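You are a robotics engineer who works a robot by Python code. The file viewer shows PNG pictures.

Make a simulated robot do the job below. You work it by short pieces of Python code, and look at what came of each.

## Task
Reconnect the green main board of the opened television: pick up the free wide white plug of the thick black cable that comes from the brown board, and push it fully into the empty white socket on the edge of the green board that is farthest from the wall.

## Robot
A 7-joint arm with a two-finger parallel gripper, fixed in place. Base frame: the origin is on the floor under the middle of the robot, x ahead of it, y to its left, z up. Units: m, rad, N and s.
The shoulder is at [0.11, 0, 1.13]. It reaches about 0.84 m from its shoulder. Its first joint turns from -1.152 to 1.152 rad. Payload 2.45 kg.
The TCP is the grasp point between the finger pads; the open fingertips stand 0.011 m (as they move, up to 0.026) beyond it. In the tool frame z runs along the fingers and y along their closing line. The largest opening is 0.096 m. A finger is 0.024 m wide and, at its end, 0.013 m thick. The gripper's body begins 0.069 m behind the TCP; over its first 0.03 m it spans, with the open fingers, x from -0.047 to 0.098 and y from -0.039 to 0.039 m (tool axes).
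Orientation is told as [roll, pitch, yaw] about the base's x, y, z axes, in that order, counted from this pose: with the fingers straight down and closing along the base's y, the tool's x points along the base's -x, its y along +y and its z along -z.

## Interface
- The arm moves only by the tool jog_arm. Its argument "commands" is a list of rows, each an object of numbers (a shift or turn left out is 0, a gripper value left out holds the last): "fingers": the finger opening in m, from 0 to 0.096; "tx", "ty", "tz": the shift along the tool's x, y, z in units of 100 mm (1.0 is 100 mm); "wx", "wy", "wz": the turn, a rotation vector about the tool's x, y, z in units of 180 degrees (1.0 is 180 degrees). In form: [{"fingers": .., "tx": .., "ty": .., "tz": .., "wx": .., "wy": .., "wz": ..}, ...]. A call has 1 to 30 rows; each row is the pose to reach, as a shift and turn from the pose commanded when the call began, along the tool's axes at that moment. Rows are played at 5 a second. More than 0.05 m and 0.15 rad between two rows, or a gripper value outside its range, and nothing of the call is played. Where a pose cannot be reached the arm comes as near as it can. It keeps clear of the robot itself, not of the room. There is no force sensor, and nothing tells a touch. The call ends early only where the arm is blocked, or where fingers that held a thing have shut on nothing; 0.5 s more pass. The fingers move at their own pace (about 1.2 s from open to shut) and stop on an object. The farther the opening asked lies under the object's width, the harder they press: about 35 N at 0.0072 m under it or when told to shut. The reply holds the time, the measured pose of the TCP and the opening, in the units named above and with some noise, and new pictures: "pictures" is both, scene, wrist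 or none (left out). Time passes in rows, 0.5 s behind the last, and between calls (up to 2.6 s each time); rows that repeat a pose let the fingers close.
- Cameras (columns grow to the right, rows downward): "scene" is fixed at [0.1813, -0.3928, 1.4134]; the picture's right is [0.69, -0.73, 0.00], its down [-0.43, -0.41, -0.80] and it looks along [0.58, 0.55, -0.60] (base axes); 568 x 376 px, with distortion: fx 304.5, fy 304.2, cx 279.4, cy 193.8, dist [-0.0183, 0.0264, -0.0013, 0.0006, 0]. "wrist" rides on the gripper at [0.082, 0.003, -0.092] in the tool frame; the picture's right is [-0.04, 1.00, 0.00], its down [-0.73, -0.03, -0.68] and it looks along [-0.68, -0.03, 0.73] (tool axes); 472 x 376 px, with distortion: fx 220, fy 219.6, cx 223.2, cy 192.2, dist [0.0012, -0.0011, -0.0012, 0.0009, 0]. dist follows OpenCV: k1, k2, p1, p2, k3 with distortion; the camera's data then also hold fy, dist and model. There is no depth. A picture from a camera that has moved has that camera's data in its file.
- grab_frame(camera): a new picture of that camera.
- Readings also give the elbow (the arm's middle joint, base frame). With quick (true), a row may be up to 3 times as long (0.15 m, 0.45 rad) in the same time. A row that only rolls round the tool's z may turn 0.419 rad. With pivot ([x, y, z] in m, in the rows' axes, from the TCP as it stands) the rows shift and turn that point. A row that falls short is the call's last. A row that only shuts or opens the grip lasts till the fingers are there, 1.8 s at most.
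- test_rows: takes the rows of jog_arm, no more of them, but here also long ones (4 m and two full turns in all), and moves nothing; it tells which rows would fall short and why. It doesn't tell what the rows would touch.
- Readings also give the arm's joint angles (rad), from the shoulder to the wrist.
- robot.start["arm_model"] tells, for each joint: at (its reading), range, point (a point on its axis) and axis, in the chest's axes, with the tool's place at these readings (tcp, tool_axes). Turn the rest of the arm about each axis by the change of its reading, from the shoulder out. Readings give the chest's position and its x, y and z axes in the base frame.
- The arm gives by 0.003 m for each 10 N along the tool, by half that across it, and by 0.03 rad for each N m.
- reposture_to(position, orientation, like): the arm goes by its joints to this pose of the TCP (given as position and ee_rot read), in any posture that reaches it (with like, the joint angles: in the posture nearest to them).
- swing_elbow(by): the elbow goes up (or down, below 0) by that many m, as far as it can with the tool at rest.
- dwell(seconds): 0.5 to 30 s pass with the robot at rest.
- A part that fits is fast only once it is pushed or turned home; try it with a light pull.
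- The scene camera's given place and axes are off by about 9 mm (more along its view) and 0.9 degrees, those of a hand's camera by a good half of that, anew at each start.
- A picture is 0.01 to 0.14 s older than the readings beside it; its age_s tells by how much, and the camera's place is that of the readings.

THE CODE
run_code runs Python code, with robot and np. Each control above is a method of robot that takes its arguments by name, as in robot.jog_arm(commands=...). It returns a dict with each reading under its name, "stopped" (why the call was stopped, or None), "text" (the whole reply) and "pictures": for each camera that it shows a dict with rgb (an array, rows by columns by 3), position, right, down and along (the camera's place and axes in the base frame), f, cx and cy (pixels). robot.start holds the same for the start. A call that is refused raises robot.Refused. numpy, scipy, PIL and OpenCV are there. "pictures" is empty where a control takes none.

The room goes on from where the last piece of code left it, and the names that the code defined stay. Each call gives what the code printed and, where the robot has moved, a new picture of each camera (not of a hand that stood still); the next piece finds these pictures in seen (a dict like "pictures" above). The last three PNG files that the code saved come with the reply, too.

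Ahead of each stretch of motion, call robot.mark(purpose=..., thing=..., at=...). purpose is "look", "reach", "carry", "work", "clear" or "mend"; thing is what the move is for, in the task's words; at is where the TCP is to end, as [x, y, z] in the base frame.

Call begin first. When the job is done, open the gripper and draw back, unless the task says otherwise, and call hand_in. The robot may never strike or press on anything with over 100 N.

Request:
begin()

```text
The code runs in /workdir/runs/start0.
time: 0.0
position: [0.3873, 0.1995, 1.0116]
ee_rot: [0.0, 0.001, 0.001]
opening: 0.0958
joint angles: [-0.628, 0.298, -0.007, 2.108, 0.003, 0.735, 0.62]
elbow: [0.2098, 0.0703, 1.4307]
chest position: [0.11, 0.0002, 1.1296]
chest axes: [[1.0, 0.0, 0.0], [0.0, 1.0, 0.0], [0.0, 0.0, 1.0]]
at 0 s; pictures: scene, wrist
```

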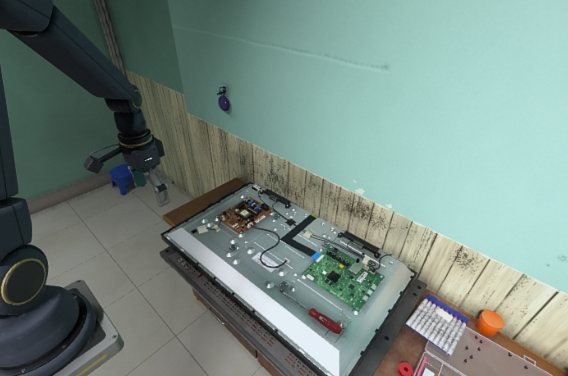

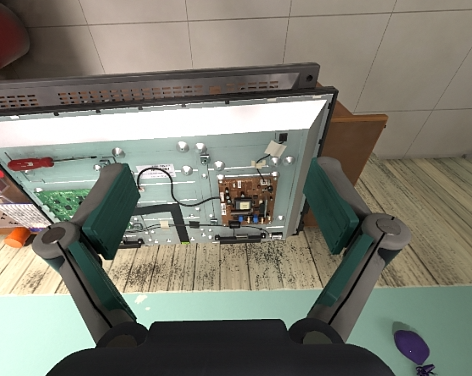

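```python
import cv2, os
from PIL import Image
print(robot.start.keys())
for k,v in robot.start.items():
    if k!='pictures': print(k,v)
for k,p in robot.start['pictures'].items():
    print(k,{a:b for a,b in p.items() if a!='rgb'})
def crop(p,box,s,name):
    rgb=p['rgb'] if isinstance(p,dict) else p
    x0,y0,x1,y1=box
    im=cv2.resize(np.ascontiguousarray(rgb[y0:y1,x0:x1]),None,fx=s,fy=s,interpolation=cv2.INTER_CUBIC)
    Image.fromarray(np.clip(im,0,255).astype(np.uint8)).save(name)
P=robot.start['pictures']
crop(P['scene'],(200,180,420,340),5,'a.png')
crop(P['wrist'],(0,110,320,270),4,'b.png')
print(os.listdir('.'))
```

```text
dict_keys(['stopped', 'text', 'time', 'position', 'ee_rot', 'opening', 'joint angles', 'elbow', 'chest position', 'chest axes', 'pictures', 'arm_model'])
stopped None
text time: 0.0
position: [0.3873, 0.1995, 1.0116]
ee_rot: [0.0, 0.001, 0.001]
opening: 0.0958
joint angles: [-0.628, 0.298, -0.007, 2.108, 0.003, 0.735, 0.62]
elbow: [0.2098, 0.0703, 1.4307]
chest position: [0.11, 0.0002, 1.1296]
chest axes: [[1.0, 0.0, 0.0], [0.0, 1.0, 0.0], [0.0, 0.0, 1.0]]
time 0.0
position [0.3873, 0.1995, 1.0116]
ee_rot [0.0, 0.001, 0.001]
opening 0.0958
joint angles [-0.628, 0.298, -0.007, 2.108, 0.003, 0.735, 0.62]
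elbow [0.2098, 0.0703, 1.4307]
chest position [0.11, 0.0002, 1.1296]
chest axes [[1.0, 0.0, 0.0], [0.0, 1.0, 0.0], [0.0, 0.0, 1.0]]
arm_model {'at': [-0.62849, 0.2988, -0.0075, 2.10783, 0.00332, 0.73496, 0.61872], 'range': [[-1.11701, 1.11701], [-1.46608, 2.05949], [-2.56563, 2.56563], [0.03491, 2.56563], [-2.86234, 2.86234], [-2.00713, 2.00713], [-3.00197, 3.00197]], 'point': [[0.0, 0.0, -0.116], [0.0, 0.0, 0.0], [0.023, 0.0167, 0.0924], [0.0984, 0.0712, 0.2999], [0.1671, 0.1203, 0.2479], [0.2776, 0.199, 0.0978], [0.2777, 0.199, 0.0328]], 'axis': [[0.0, 0.0, -1.0], [-0.588, 0.8089, 0.0], [0.2381, 0.1731, 0.9557], [-0.5821, 0.8131, -0.0022], [0.5462, 0.389, -0.7419], [-0.5801, 0.8145, 0.0], [0.0001, 0.0, -1.0]], 'slides': [False, False, False, False, False, False, False], 'tcp': [0.2777, 0.199, -0.1188], 'tool_axes': [[-1.0, -0.0002, -0.0001], [-0.0002, 1.0, 0.0], [0.0001, 0.0, -1.0]]}
scene {'position': array([ 0.1813, -0.3928,  1.4134]), 'right': array([ 0.6862, -0.7274,  0.    ]), 'down': array([-0.4334, -0.4088, -0.8032]), 'along': array([ 0.5842,  0.5511, -0.5958]), 'f': 304.5, 'cx': 279.4, 'cy': 193.8, 'fy': 304.2, 'dist': array([-0.0183,  0.0264, -0.0013,  0.0006,  0.    ]), 'model': 'radial', 'age_s': 0.034}
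wrist {'position': array([0.3068, 0.2016, 1.1052]), 'right': array([0.0402, 0.9992, 0.    ]), 'down': array([ 0.7337, -0.0295,  0.6788]), 'along': array([ 0.6783, -0.0273, -0.7343]), 'f': 220.0, 'cx': 223.2, 'cy': 192.2, 'fy': 219.6, 'dist': array([ 0.0012, -0.0011, -0.0012,  0.0009,  0.    ]), 'model': 'radial', 'age_s': 0.041}
['now.json', '.link', '.new', 'a.png', '.mark', '.shown', 'printed.txt', 'pics', 'b.png']
at 0 s; pictures: a.png, b.png
```

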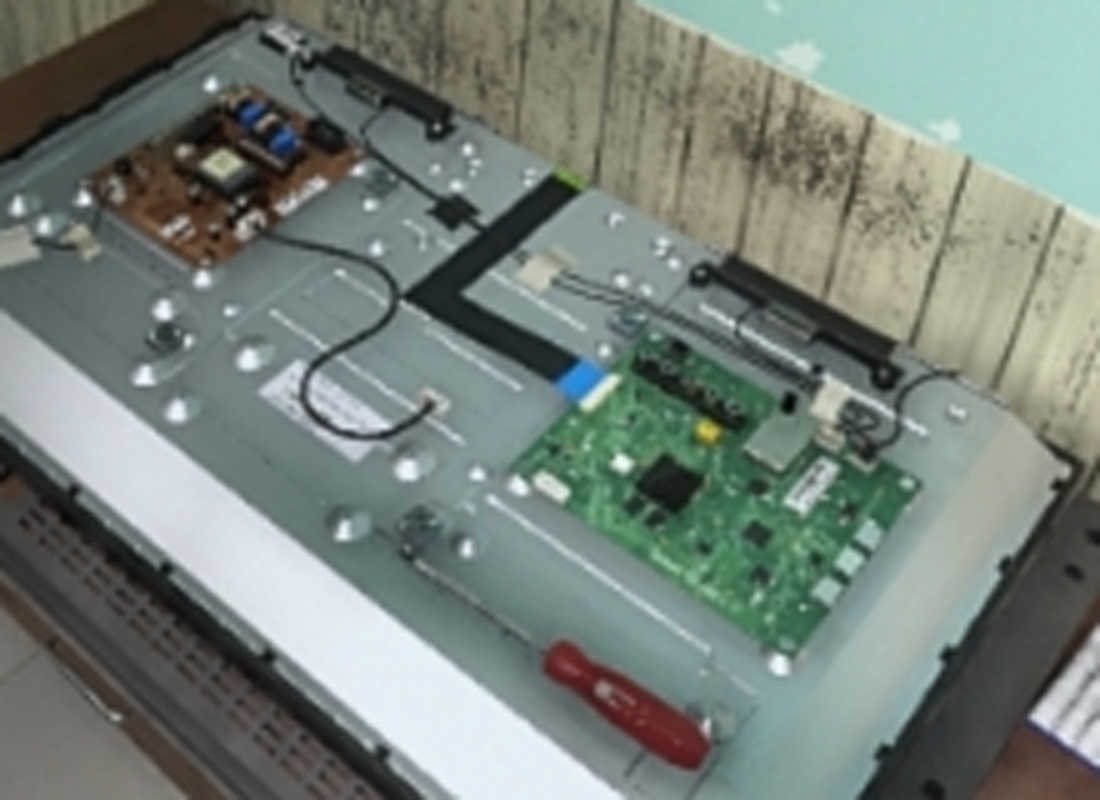

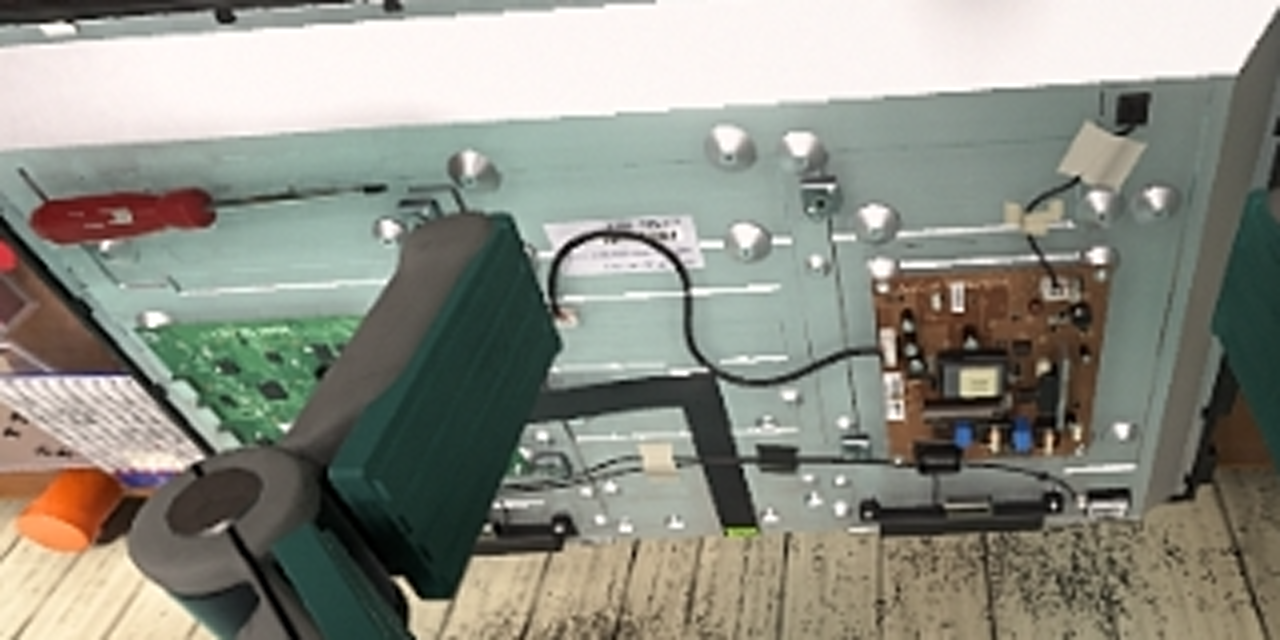

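```python
from scipy.spatial.transform import Rotation as Rot
def K(p): return np.array([[p['f'],0,p['cx']],[0,p.get('fy',p['f']),p['cy']],[0,0,1.]])
def RC(p):
    R=np.array([p['right'],p['down'],p['along']]).T
    u,s,vt=np.linalg.svd(R); return u@vt
def ray(p,uv):
    n=cv2.undistortPoints(np.array([[uv]],float),K(p),np.array(p['dist'],float))[0,0]
    d=RC(p)@np.array([n[0],n[1],1]); return np.array(p['position']),d/np.linalg.norm(d)
def proj(p,X):
    X=np.atleast_2d(np.array(X,float)); Xc=(X-np.array(p['position']))@RC(p)
    return cv2.projectPoints(Xc,np.zeros(3),np.zeros(3),K(p),np.array(p['dist'],float))[0][:,0]
def tri(obs):
    A=np.zeros((3,3));b=np.zeros(3);rs=[ray(p,uv) for p,uv in obs]
    for o,d in rs:
        M=np.eye(3)-np.outer(d,d);A+=M;b+=M@o
    X=np.linalg.solve(A,b)
    return X,[float(np.linalg.norm(np.cross(X-o,d))) for o,d in rs]
def onz(p,uv,z):
    o,d=ray(p,uv); return o+d*(z-o[2])/d[2]
def un(c,box,s): return ((c[0]+.5)/s-.5+box[0],(c[1]+.5)/s-.5+box[1])
np.set_printoptions(precision=4,suppress=True)
S0,W0=P['scene'],P['wrist']
pairs={'plug':((433,402),(565,318)),'green tape':((570,180),(741,531)),'trafo':((222,163),(979,381)),'cone1':((250,355),(746,240)),'cone2':((177,408),(730,145)),'cone3':((147,376),(802,148)),'cone4':((345,525),(472,168)),'sdtip':((410,560),(385,188)),'sdneck':((548,655),(213,205)),'tape':((545,268),(658,458)),'btape':((452,210),(778,458)),'corner':((779,662),(153,319))}
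for k,(a,b) in pairs.items():
    print(k,*tri([(S0,un(a,(200,180),5)),(W0,un(b,(0,110),4))]))
def avg(cam,n=8):
    fr=[robot.grab_frame(camera=cam) for i in range(n)]
    p=dict(fr[-1]['pictures'][cam]); p['rgb']=np.mean([f['pictures'][cam]['rgb'].astype(np.float32) for f in fr],0)
    for k in ['position','right','down','along']: p[k]=np.mean([f['pictures'][cam][k] for f in fr],0)
    return p,fr
SA,fr=avg('scene',10)
print(fr[-1]['text'])
crop(SA,(255,235,345,300),12,'a.png')
```

```text
plug [0.6297 0.0016 0.7336] [0.0025726498457751355, 0.0025726498457750275]
green tape [0.8413 0.0677 0.7331] [0.0028499229148796885, 0.0028499229148795957]
trafo [0.6734 0.2354 0.7519] [0.0011174957841352765, 0.001117495784135468]
cone1 [0.5849 0.1109 0.7267] [0.0020472415917513844, 0.0020472415917512266]
cone2 [0.5281 0.1117 0.7252] [0.0019252407187050915, 0.0019252407187050527]
cone3 [0.5333 0.1464 0.722 ] [0.0017787987015065794, 0.0017787987015065474]
cone4 [ 0.5359 -0.019   0.7268] [0.0012513993570502705, 0.001251399357050146]
sdtip [ 0.5409 -0.0628  0.7334] [0.0018470437788531237, 0.001847043778853288]
sdneck [ 0.5454 -0.1515  0.7368] [0.0017968429610583593, 0.0017968429610585397]
tape [0.761  0.0251 0.7314] [0.0008177058697568564, 0.0008177058697566478]
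btape [0.7618 0.1054 0.7324] [0.0015741911887835918, 0.001574191188783622]
corner [ 0.6238 -0.2352  0.7317] [0.00208188101917307, 0.0020818810191731082]
taken
at 0 s; pictures: a.png
```

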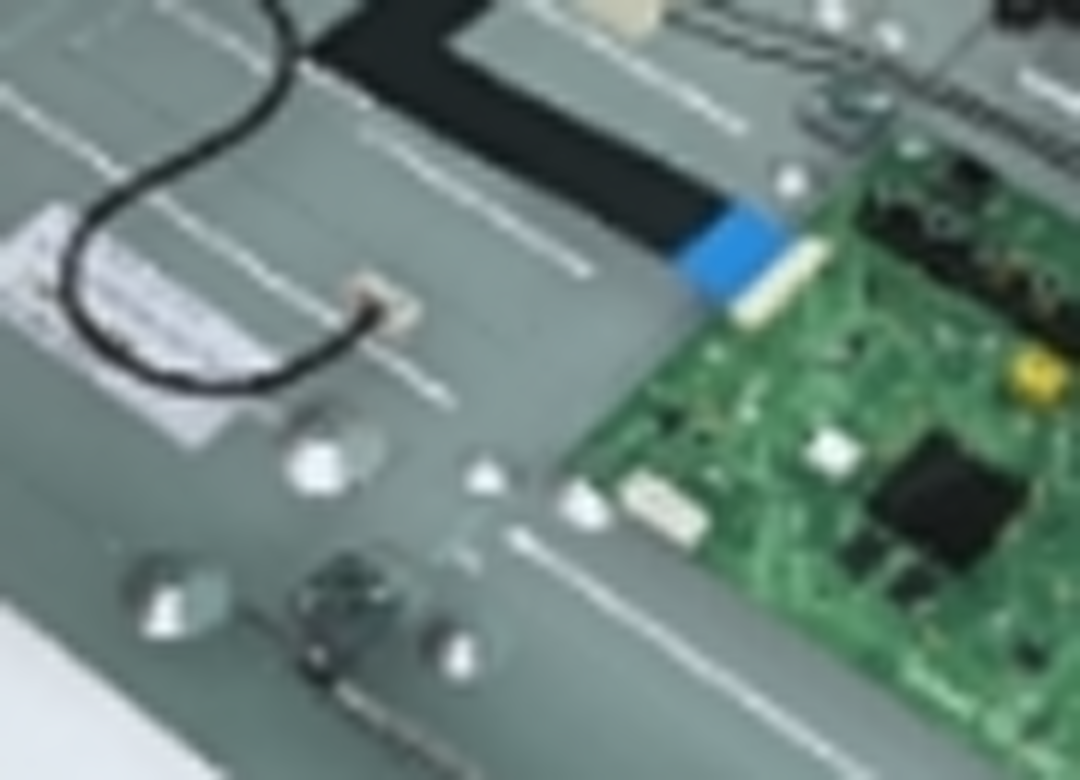

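```python
print(onz(S0,un((665,507),(255,235),12),0.742))
R0=np.diag([-1.,1,-1])
def Rof(rpy): return Rot.from_euler('xyz',rpy).as_matrix()@R0
cmd={'p':np.array([0.3877,0.199,1.0112]),'R':R0.copy(),'f':0.096}
def rows_for(poses):
    rows=[]
    for p,R,f in poses:
        t=cmd['R'].T@(np.array(p)-cmd['p'])*10
        w=Rot.from_matrix(cmd['R'].T@R).as_rotvec()/np.pi
        r=dict(tx=t[0],ty=t[1],tz=t[2],wx=w[0],wy=w[1],wz=w[2])
        if f is not None: r['fingers']=f
        rows.append({k:float(v) for k,v in r.items()})
    return rows
def line(p,R=None,f=None,n=None,v=0.035,w=0.11,p0=None,Ra=None,ease=True):
    p0=cmd['p'] if p0 is None else np.array(p0); Ra=cmd['R'] if Ra is None else Ra
    R=Ra if R is None else R; p=np.array(p,float)
    rv=Rot.from_matrix(Ra.T@R).as_rotvec()
    if n is None: n=max(1,int(np.ceil(max(np.linalg.norm(p-p0)/v,np.linalg.norm(rv)/w))))
    out=[]
    for i in range(1,n+1):
        s=i/n
        if ease: s=0.5*s+0.5*(3*s*s-2*s**3)
        out.append((p0+(p-p0)*s,Ra@Rot.from_rotvec(rv*s).as_matrix(),f))
    return out
log=[]
def play(poses):
    r=robot.jog_arm(commands=rows_for(poses))
    cmd['p']=np.array(poses[-1][0],float);cmd['R']=poses[-1][1]
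    if poses[-1][2] is not None: cmd['f']=poses[-1][2]
    print(r['text']);print('cmd',cmd['p'],Rot.from_matrix(cmd['R']@R0).as_euler('xyz'),'stopped',r['stopped']);log.append(r);return r
tgt=[0.585,-0.015,0.85]
robot.mark(purpose='reach',thing='free wide white plug',at=tgt)
r=play(line(tgt))
W1,_=avg('wrist',8)
crop(W1,(80,90,320,250),5,'a.png')
```

```text
[ 0.6215 -0.0913  0.742 ]
time: 2.5
position: [0.5866, -0.0153, 0.8505]
ee_rot: [0.001, 0.003, 0.001]
opening: 0.0958
joint angles: [0.023, 0.962, -0.012, 1.557, 0.021, 0.627, -0.047]
elbow: [0.3889, -0.007, 1.2922]
joints allow a turn about the tool's z of: [3.84, -3.665]
chest position: [0.11, 0.0002, 1.1296]
chest axes: [[1.0, 0.0, 0.0], [0.0, 1.0, 0.0], [0.0, 0.0, 1.0]]
cmd [ 0.585 -0.015  0.85 ] [0. 0. 0.] stopped None
at 2 s; pictures: scene, wrist, a.png
```

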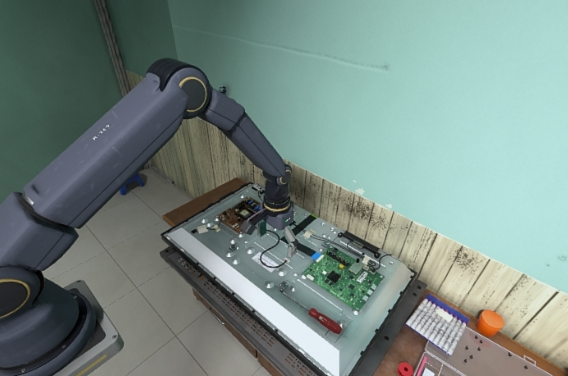

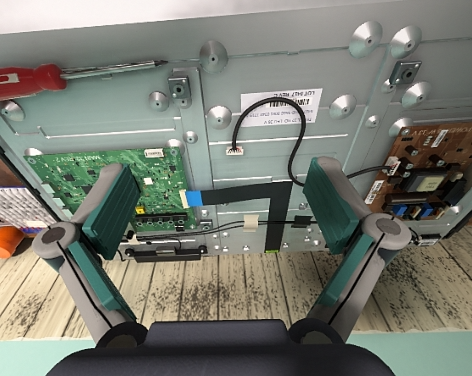

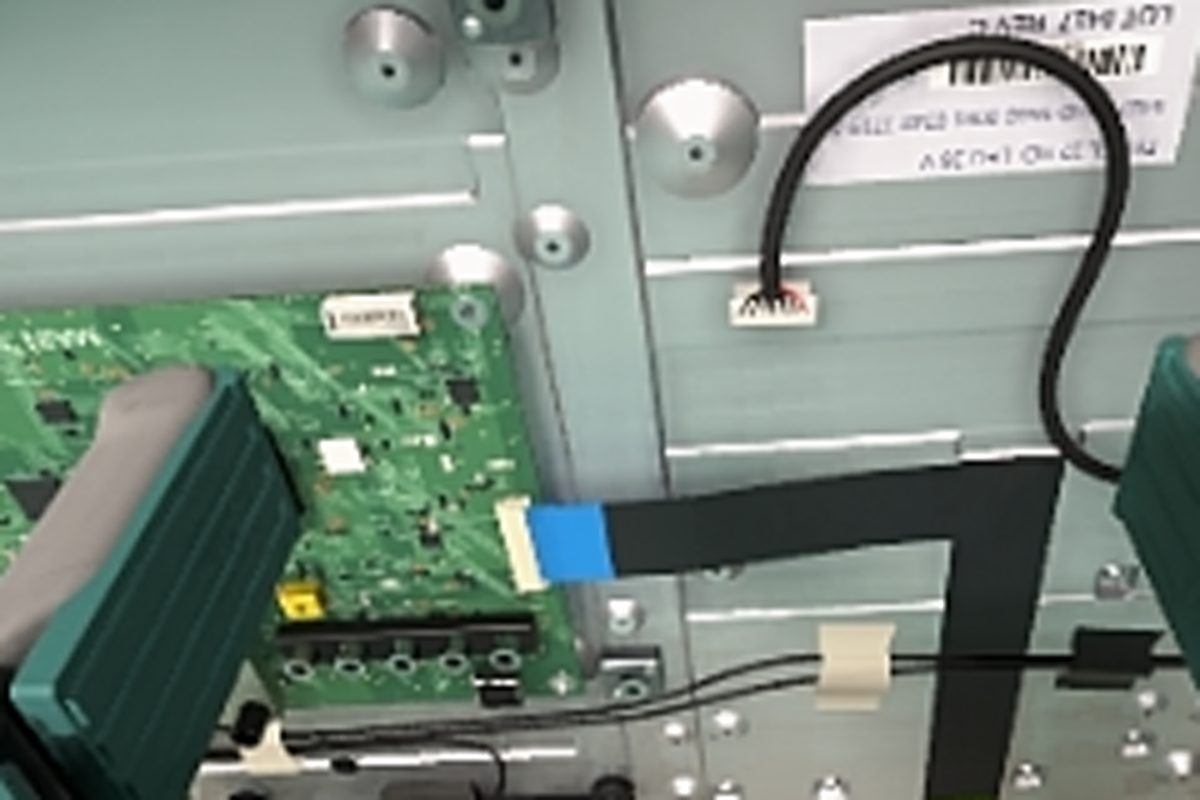

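```python
crop(W1,(215,130,255,165),24,'a.png')
crop(W1,(135,135,175,170),24,'b.png')
print({a:b for a,b in W1.items() if a!='rgb'})
pl=un((773,305),(80,90),5); so=un((371,318),(80,90),5)
print(tri([(W1,pl),(S0,un((433,402),(200,180),5))]))
print(tri([(W1,pl),(W0,un((565,318),(0,110),4))]))
print(tri([(W1,so),(S0,un((665,507),(255,235),12))]))
for z in (0.72,0.73,0.74):
    print(z,onz(W1,un((731,326),(80,90),5),z),onz(W1,un((817,326),(80,90),5),z),onz(W1,un((326,337),(80,90),5),z),onz(W1,un((419,333),(80,90),5),z))
```

```text
{'position': array([ 0.5054, -0.0123,  0.9432]), 'right': array([ 0.0396,  0.9992, -0.0007]), 'down': array([ 0.7347, -0.0286,  0.6778]), 'along': array([ 0.6772, -0.0273, -0.7352]), 'f': 220.0, 'cx': 223.2, 'cy': 192.2, 'fy': 219.6, 'dist': array([ 0.0012, -0.0011, -0.0012,  0.0009,  0.    ]), 'model': 'radial', 'age_s': 0.029}
(array([ 0.6237, -0.0058,  0.7461]), [0.004281766374722682, 0.004281766374722582])
(array([ 0.6437, -0.0052,  0.7218]), [0.00016875996730913106, 0.00016875996730896588])
(array([ 0.6261, -0.0906,  0.7424]), [0.0040388598498049075, 0.004038859849804771])
0.72 [ 0.6504 -0.0151  0.72  ] [0.6512 0.0054 0.72  ] [ 0.6497 -0.1126  0.72  ] [ 0.6495 -0.0899  0.72  ]
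0.73 [ 0.6439 -0.015   0.73  ] [0.6447 0.0046 0.73  ] [ 0.6433 -0.1081  0.73  ] [ 0.643  -0.0865  0.73  ]
0.74 [ 0.6374 -0.0149  0.74  ] [0.6382 0.0038 0.74  ] [ 0.6368 -0.1036  0.74  ] [ 0.6366 -0.083   0.74  ]
at 2 s; pictures: a.png, b.png
```

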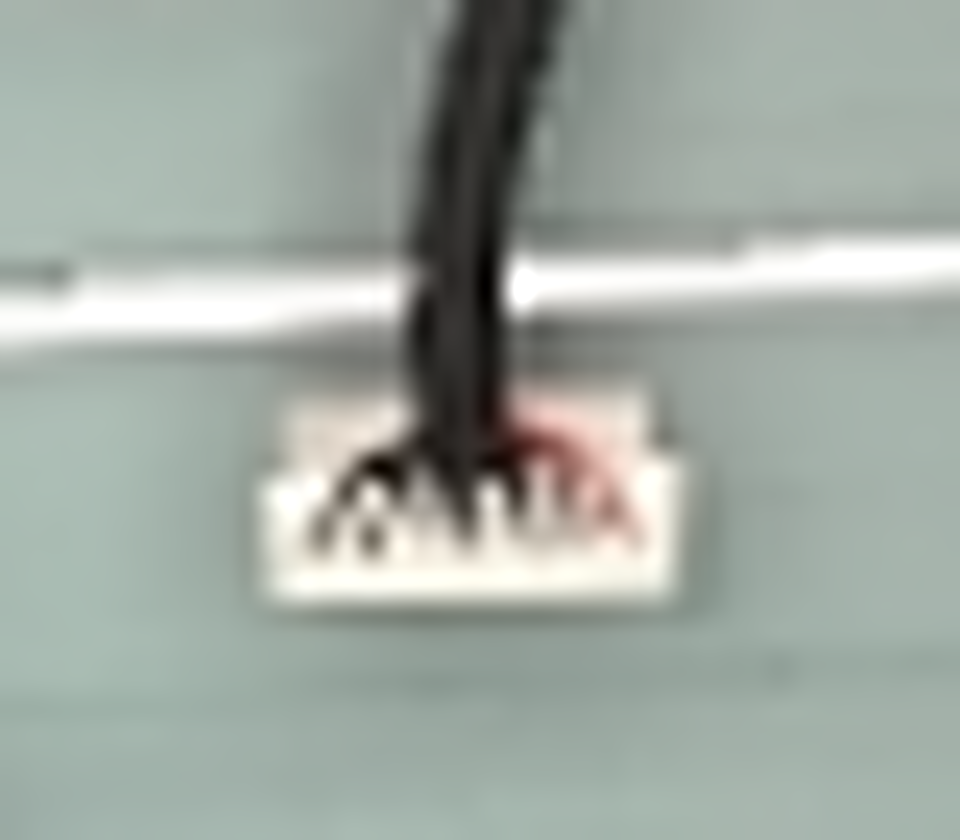

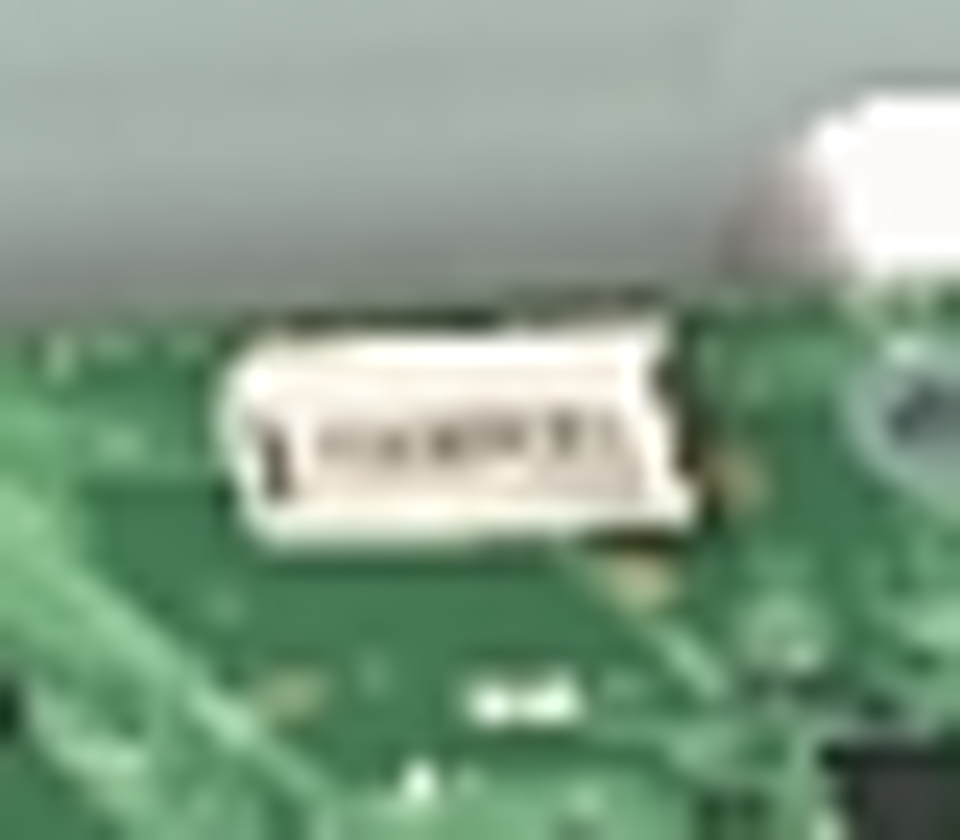

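```python
tgt=[0.625,-0.008,0.795]
robot.mark(purpose='reach',thing='free wide white plug',at=tgt)
r=play(line(tgt,f=0.045,n=5))
W2,fr=avg('wrist',8)
print({a:b for a,b in W2.items() if a!='rgb'})
print([f['pictures']['wrist']['position'] for f in fr])
crop(W2,(80,60,320,220),5,'a.png')
```

```text
time: 3.9
position: [0.6254, -0.0094, 0.7938]
ee_rot: [0.001, 0.001, 0.001]
opening: 0.0451
joint angles: [0.012, 1.18, -0.012, 1.293, 0.023, 0.668, -0.035]
elbow: [0.4204, -0.0037, 1.2292]
joints allow a turn about the tool's z of: [3.665, -3.491]
chest position: [0.11, 0.0002, 1.1296]
chest axes: [[1.0, 0.0, 0.0], [0.0, 1.0, 0.0], [0.0, 0.0, 1.0]]
cmd [ 0.625 -0.008  0.795] [0. 0. 0.] stopped None
{'position': array([ 0.5434, -0.0068,  0.8878]), 'right': array([0.0387, 0.9992, 0.0008]), 'down': array([ 0.7333, -0.0289,  0.6794]), 'along': array([ 0.6788, -0.0256, -0.7338]), 'f': 220.0, 'cx': 223.2, 'cy': 192.2, 'fy': 219.6, 'dist': array([ 0.0012, -0.0011, -0.0012,  0.0009,  0.    ]), 'model': 'radial', 'age_s': 0.032}
[array([ 0.5434, -0.0068,  0.8878]), array([ 0.5434, -0.0068,  0.8878]), array([ 0.5434, -0.0068,  0.8878]), array([ 0.5434, -0.0068,  0.8878]), array([ 0.5434, -0.0068,  0.8878]), array([ 0.5434, -0.0068,  0.8878]), array([ 0.5434, -0.0068,  0.8878]), array([ 0.5434, -0.0068,  0.8878])]
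at 4 s; pictures: scene, wrist, a.png
```

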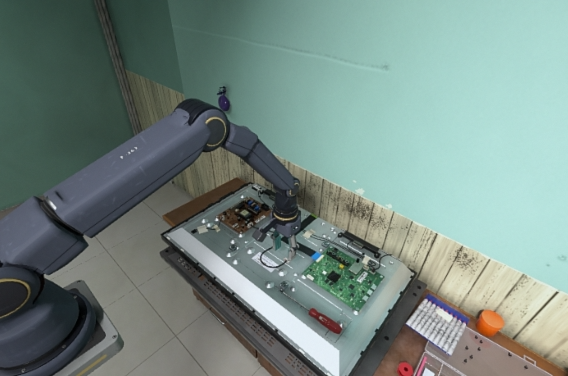

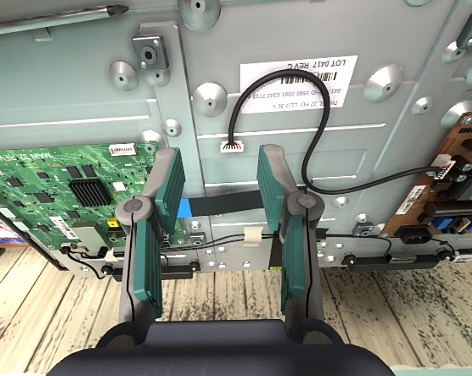

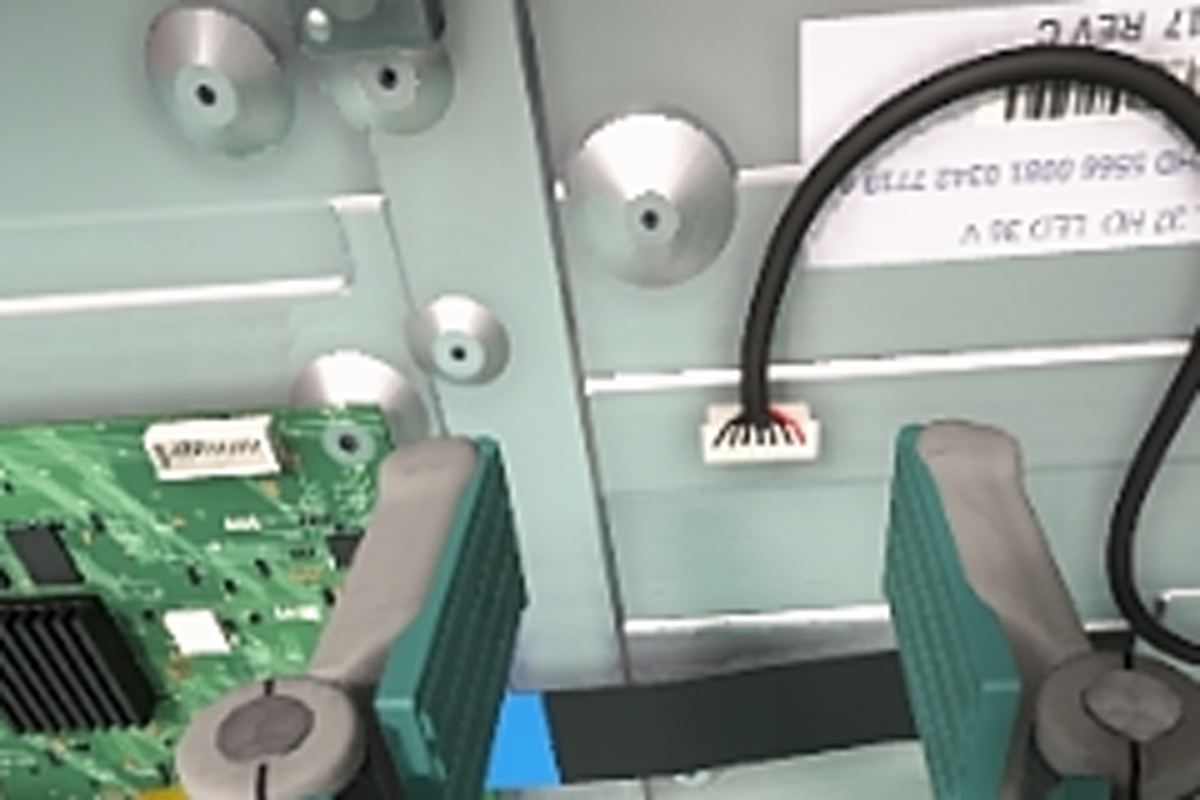

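```python
crop(W2,(212,128,252,163),24,'a.png')
crop(W2,(102,132,142,167),24,'b.png')
Image.fromarray(np.hstack([cv2.resize(np.clip(w['rgb'][:280],0,255).astype(np.uint8),None,fx=2,fy=2,interpolation=cv2.INTER_CUBIC) for w in (W1,W2)])).save('c.png')
am=robot.start['arm_model']
def fk(q):
    T=np.eye(4)
    for i in range(7):
        a=np.array(am['axis'][i]);a=a/np.linalg.norm(a);p=np.array(am['point'][i])
        R=Rot.from_rotvec(a*(q[i]-am['at'][i])).as_matrix()
        M=np.eye(4);M[:3,:3]=R;M[:3,3]=p-R@p;T=T@M
    p=T[:3,:3]@np.array(am['tcp'])+T[:3,3]+np.array([0.11,0,1.13])
    R=T[:3,:3]@np.array(am['tool_axes']).T
    return p,Rot.from_matrix(R@R0).as_euler('xyz')
for r in [robot.start]+log: print(fk(r['joint angles']),r['position'],r['ee_rot'])
for w in (W0,W1,W2,seen['wrist']): print(w['position'],Rot.from_matrix(RC(w)@RC(W0).T).as_rotvec())
```

```text
(array([0.3877, 0.199 , 1.0114]), array([ 0.0003, -0.0006, -0.0009])) [0.3873, 0.1995, 1.0116] [0.0, 0.001, 0.001]
(array([ 0.5853, -0.0144,  0.8495]), array([0.0025, 0.0041, 0.0002])) [0.5866, -0.0153, 0.8505] [0.001, 0.003, 0.001]
(array([ 0.625 , -0.0093,  0.7943]), array([ 0.003 , -0.0009,  0.0005])) [0.6254, -0.0094, 0.7938] [0.001, 0.001, 0.001]
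[0.3068 0.2016 1.1052] [0. 0. 0.]
[ 0.5054 -0.0123  0.9432] [-0.0006  0.0014  0.0006]
[ 0.5434 -0.0068  0.8878] [ 0.0008 -0.0007  0.0015]
[ 0.5434 -0.0068  0.8878] [ 0.0008 -0.0007  0.0015]
at 4 s; pictures: a.png, b.png, c.png
```

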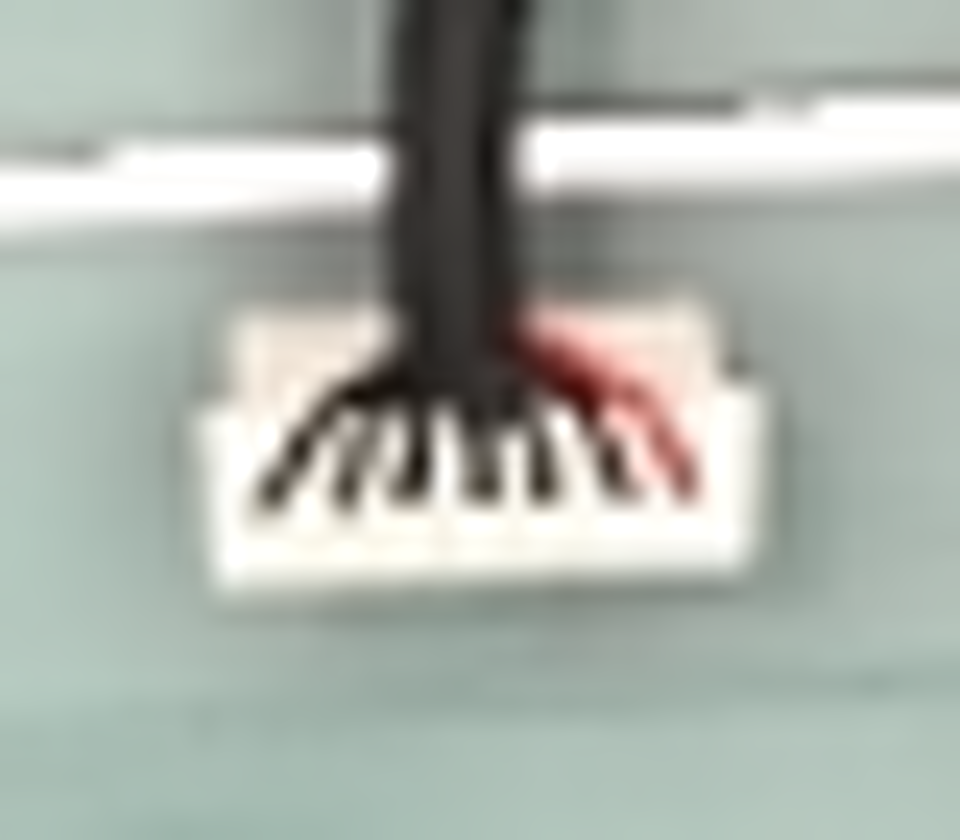

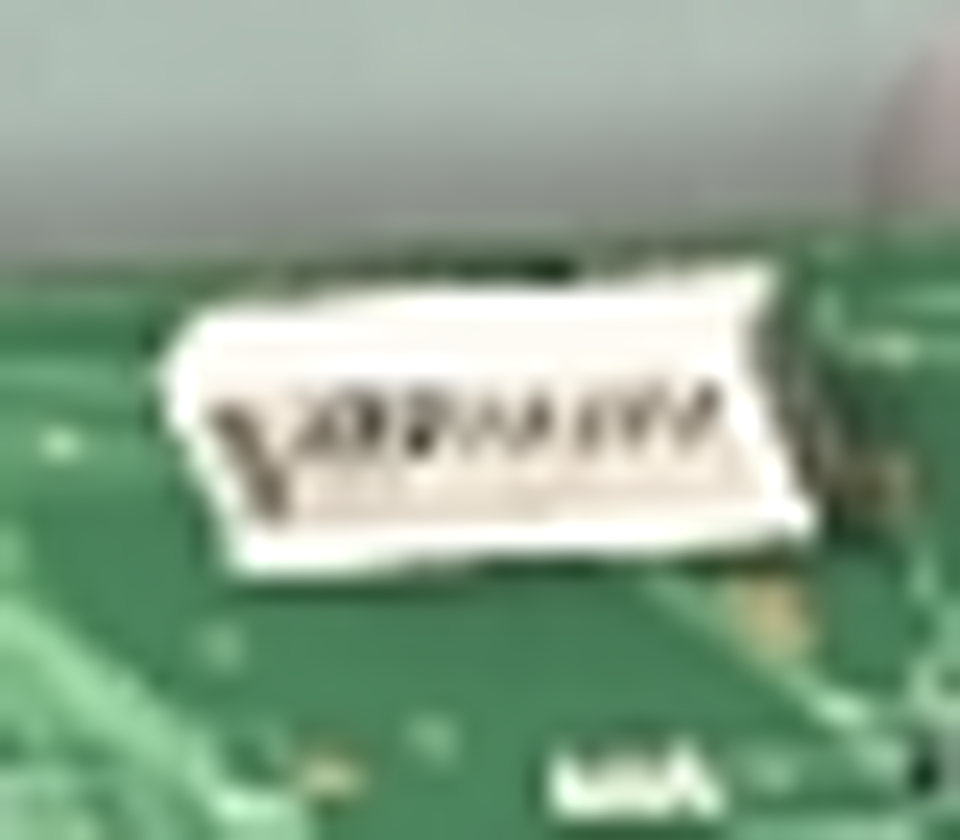

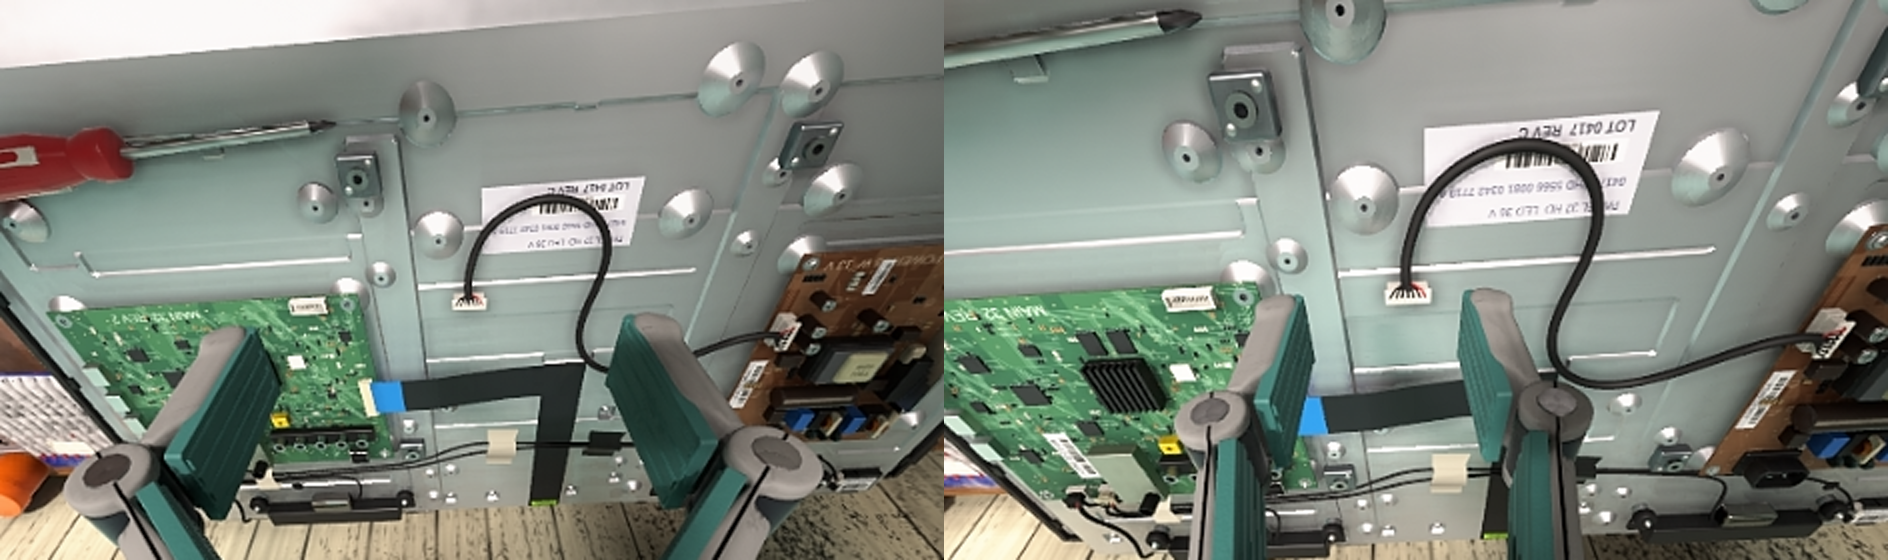

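```python
from scipy.optimize import least_squares
from scipy import ndimage as ndi
def gray(p): return np.asarray(p['rgb'],np.float32).mean(2)
def rect(p,z,x0,x1,y0,y1,res):
    xs=np.arange(x0,x1,res);ys=np.arange(y0,y1,res)
    X,Y=np.meshgrid(xs,ys,indexing='ij')
    uv=fproj(p,np.stack([X.ravel(),Y.ravel(),np.full(X.size,z)],1)).astype(np.float32).reshape(*X.shape,2)
    return cv2.remap(np.asarray(p['rgb'],np.float32),uv[...,0],uv[...,1],cv2.INTER_CUBIC),uv
def camproj(p,Xc):
    x=Xc[...,0]/Xc[...,2];y=Xc[...,1]/Xc[...,2];k1,k2,p1,p2,k3=p['dist'];r2=x*x+y*y
    f=1+k1*r2+k2*r2*r2
    xd=x*f+2*p1*x*y+p2*(r2+2*x*x);yd=y*f+p1*(r2+2*y*y)+2*p2*x*y
    return np.stack([p['f']*xd+p['cx'],p['fy']*yd+p['cy']],-1)
def fproj(p,X): return camproj(p,(np.asarray(X,float)-p['position'])@RC(p))
ims=[np.clip(rect(p,0.728,0.5,0.87,-0.28,0.33,0.0007)[0],0,255).astype(np.uint8) for p in (SA,W0,W1,W2)]
Image.fromarray(np.vstack([np.hstack(ims[:2]),np.hstack(ims[2:])])).save('a.png')
crop(W2,(130,135,330,235),8,'b.png')
crop(W1,(60,145,390,265),5,'c.png')
```

```text
at 4 s; pictures: a.png, b.png, c.png
```

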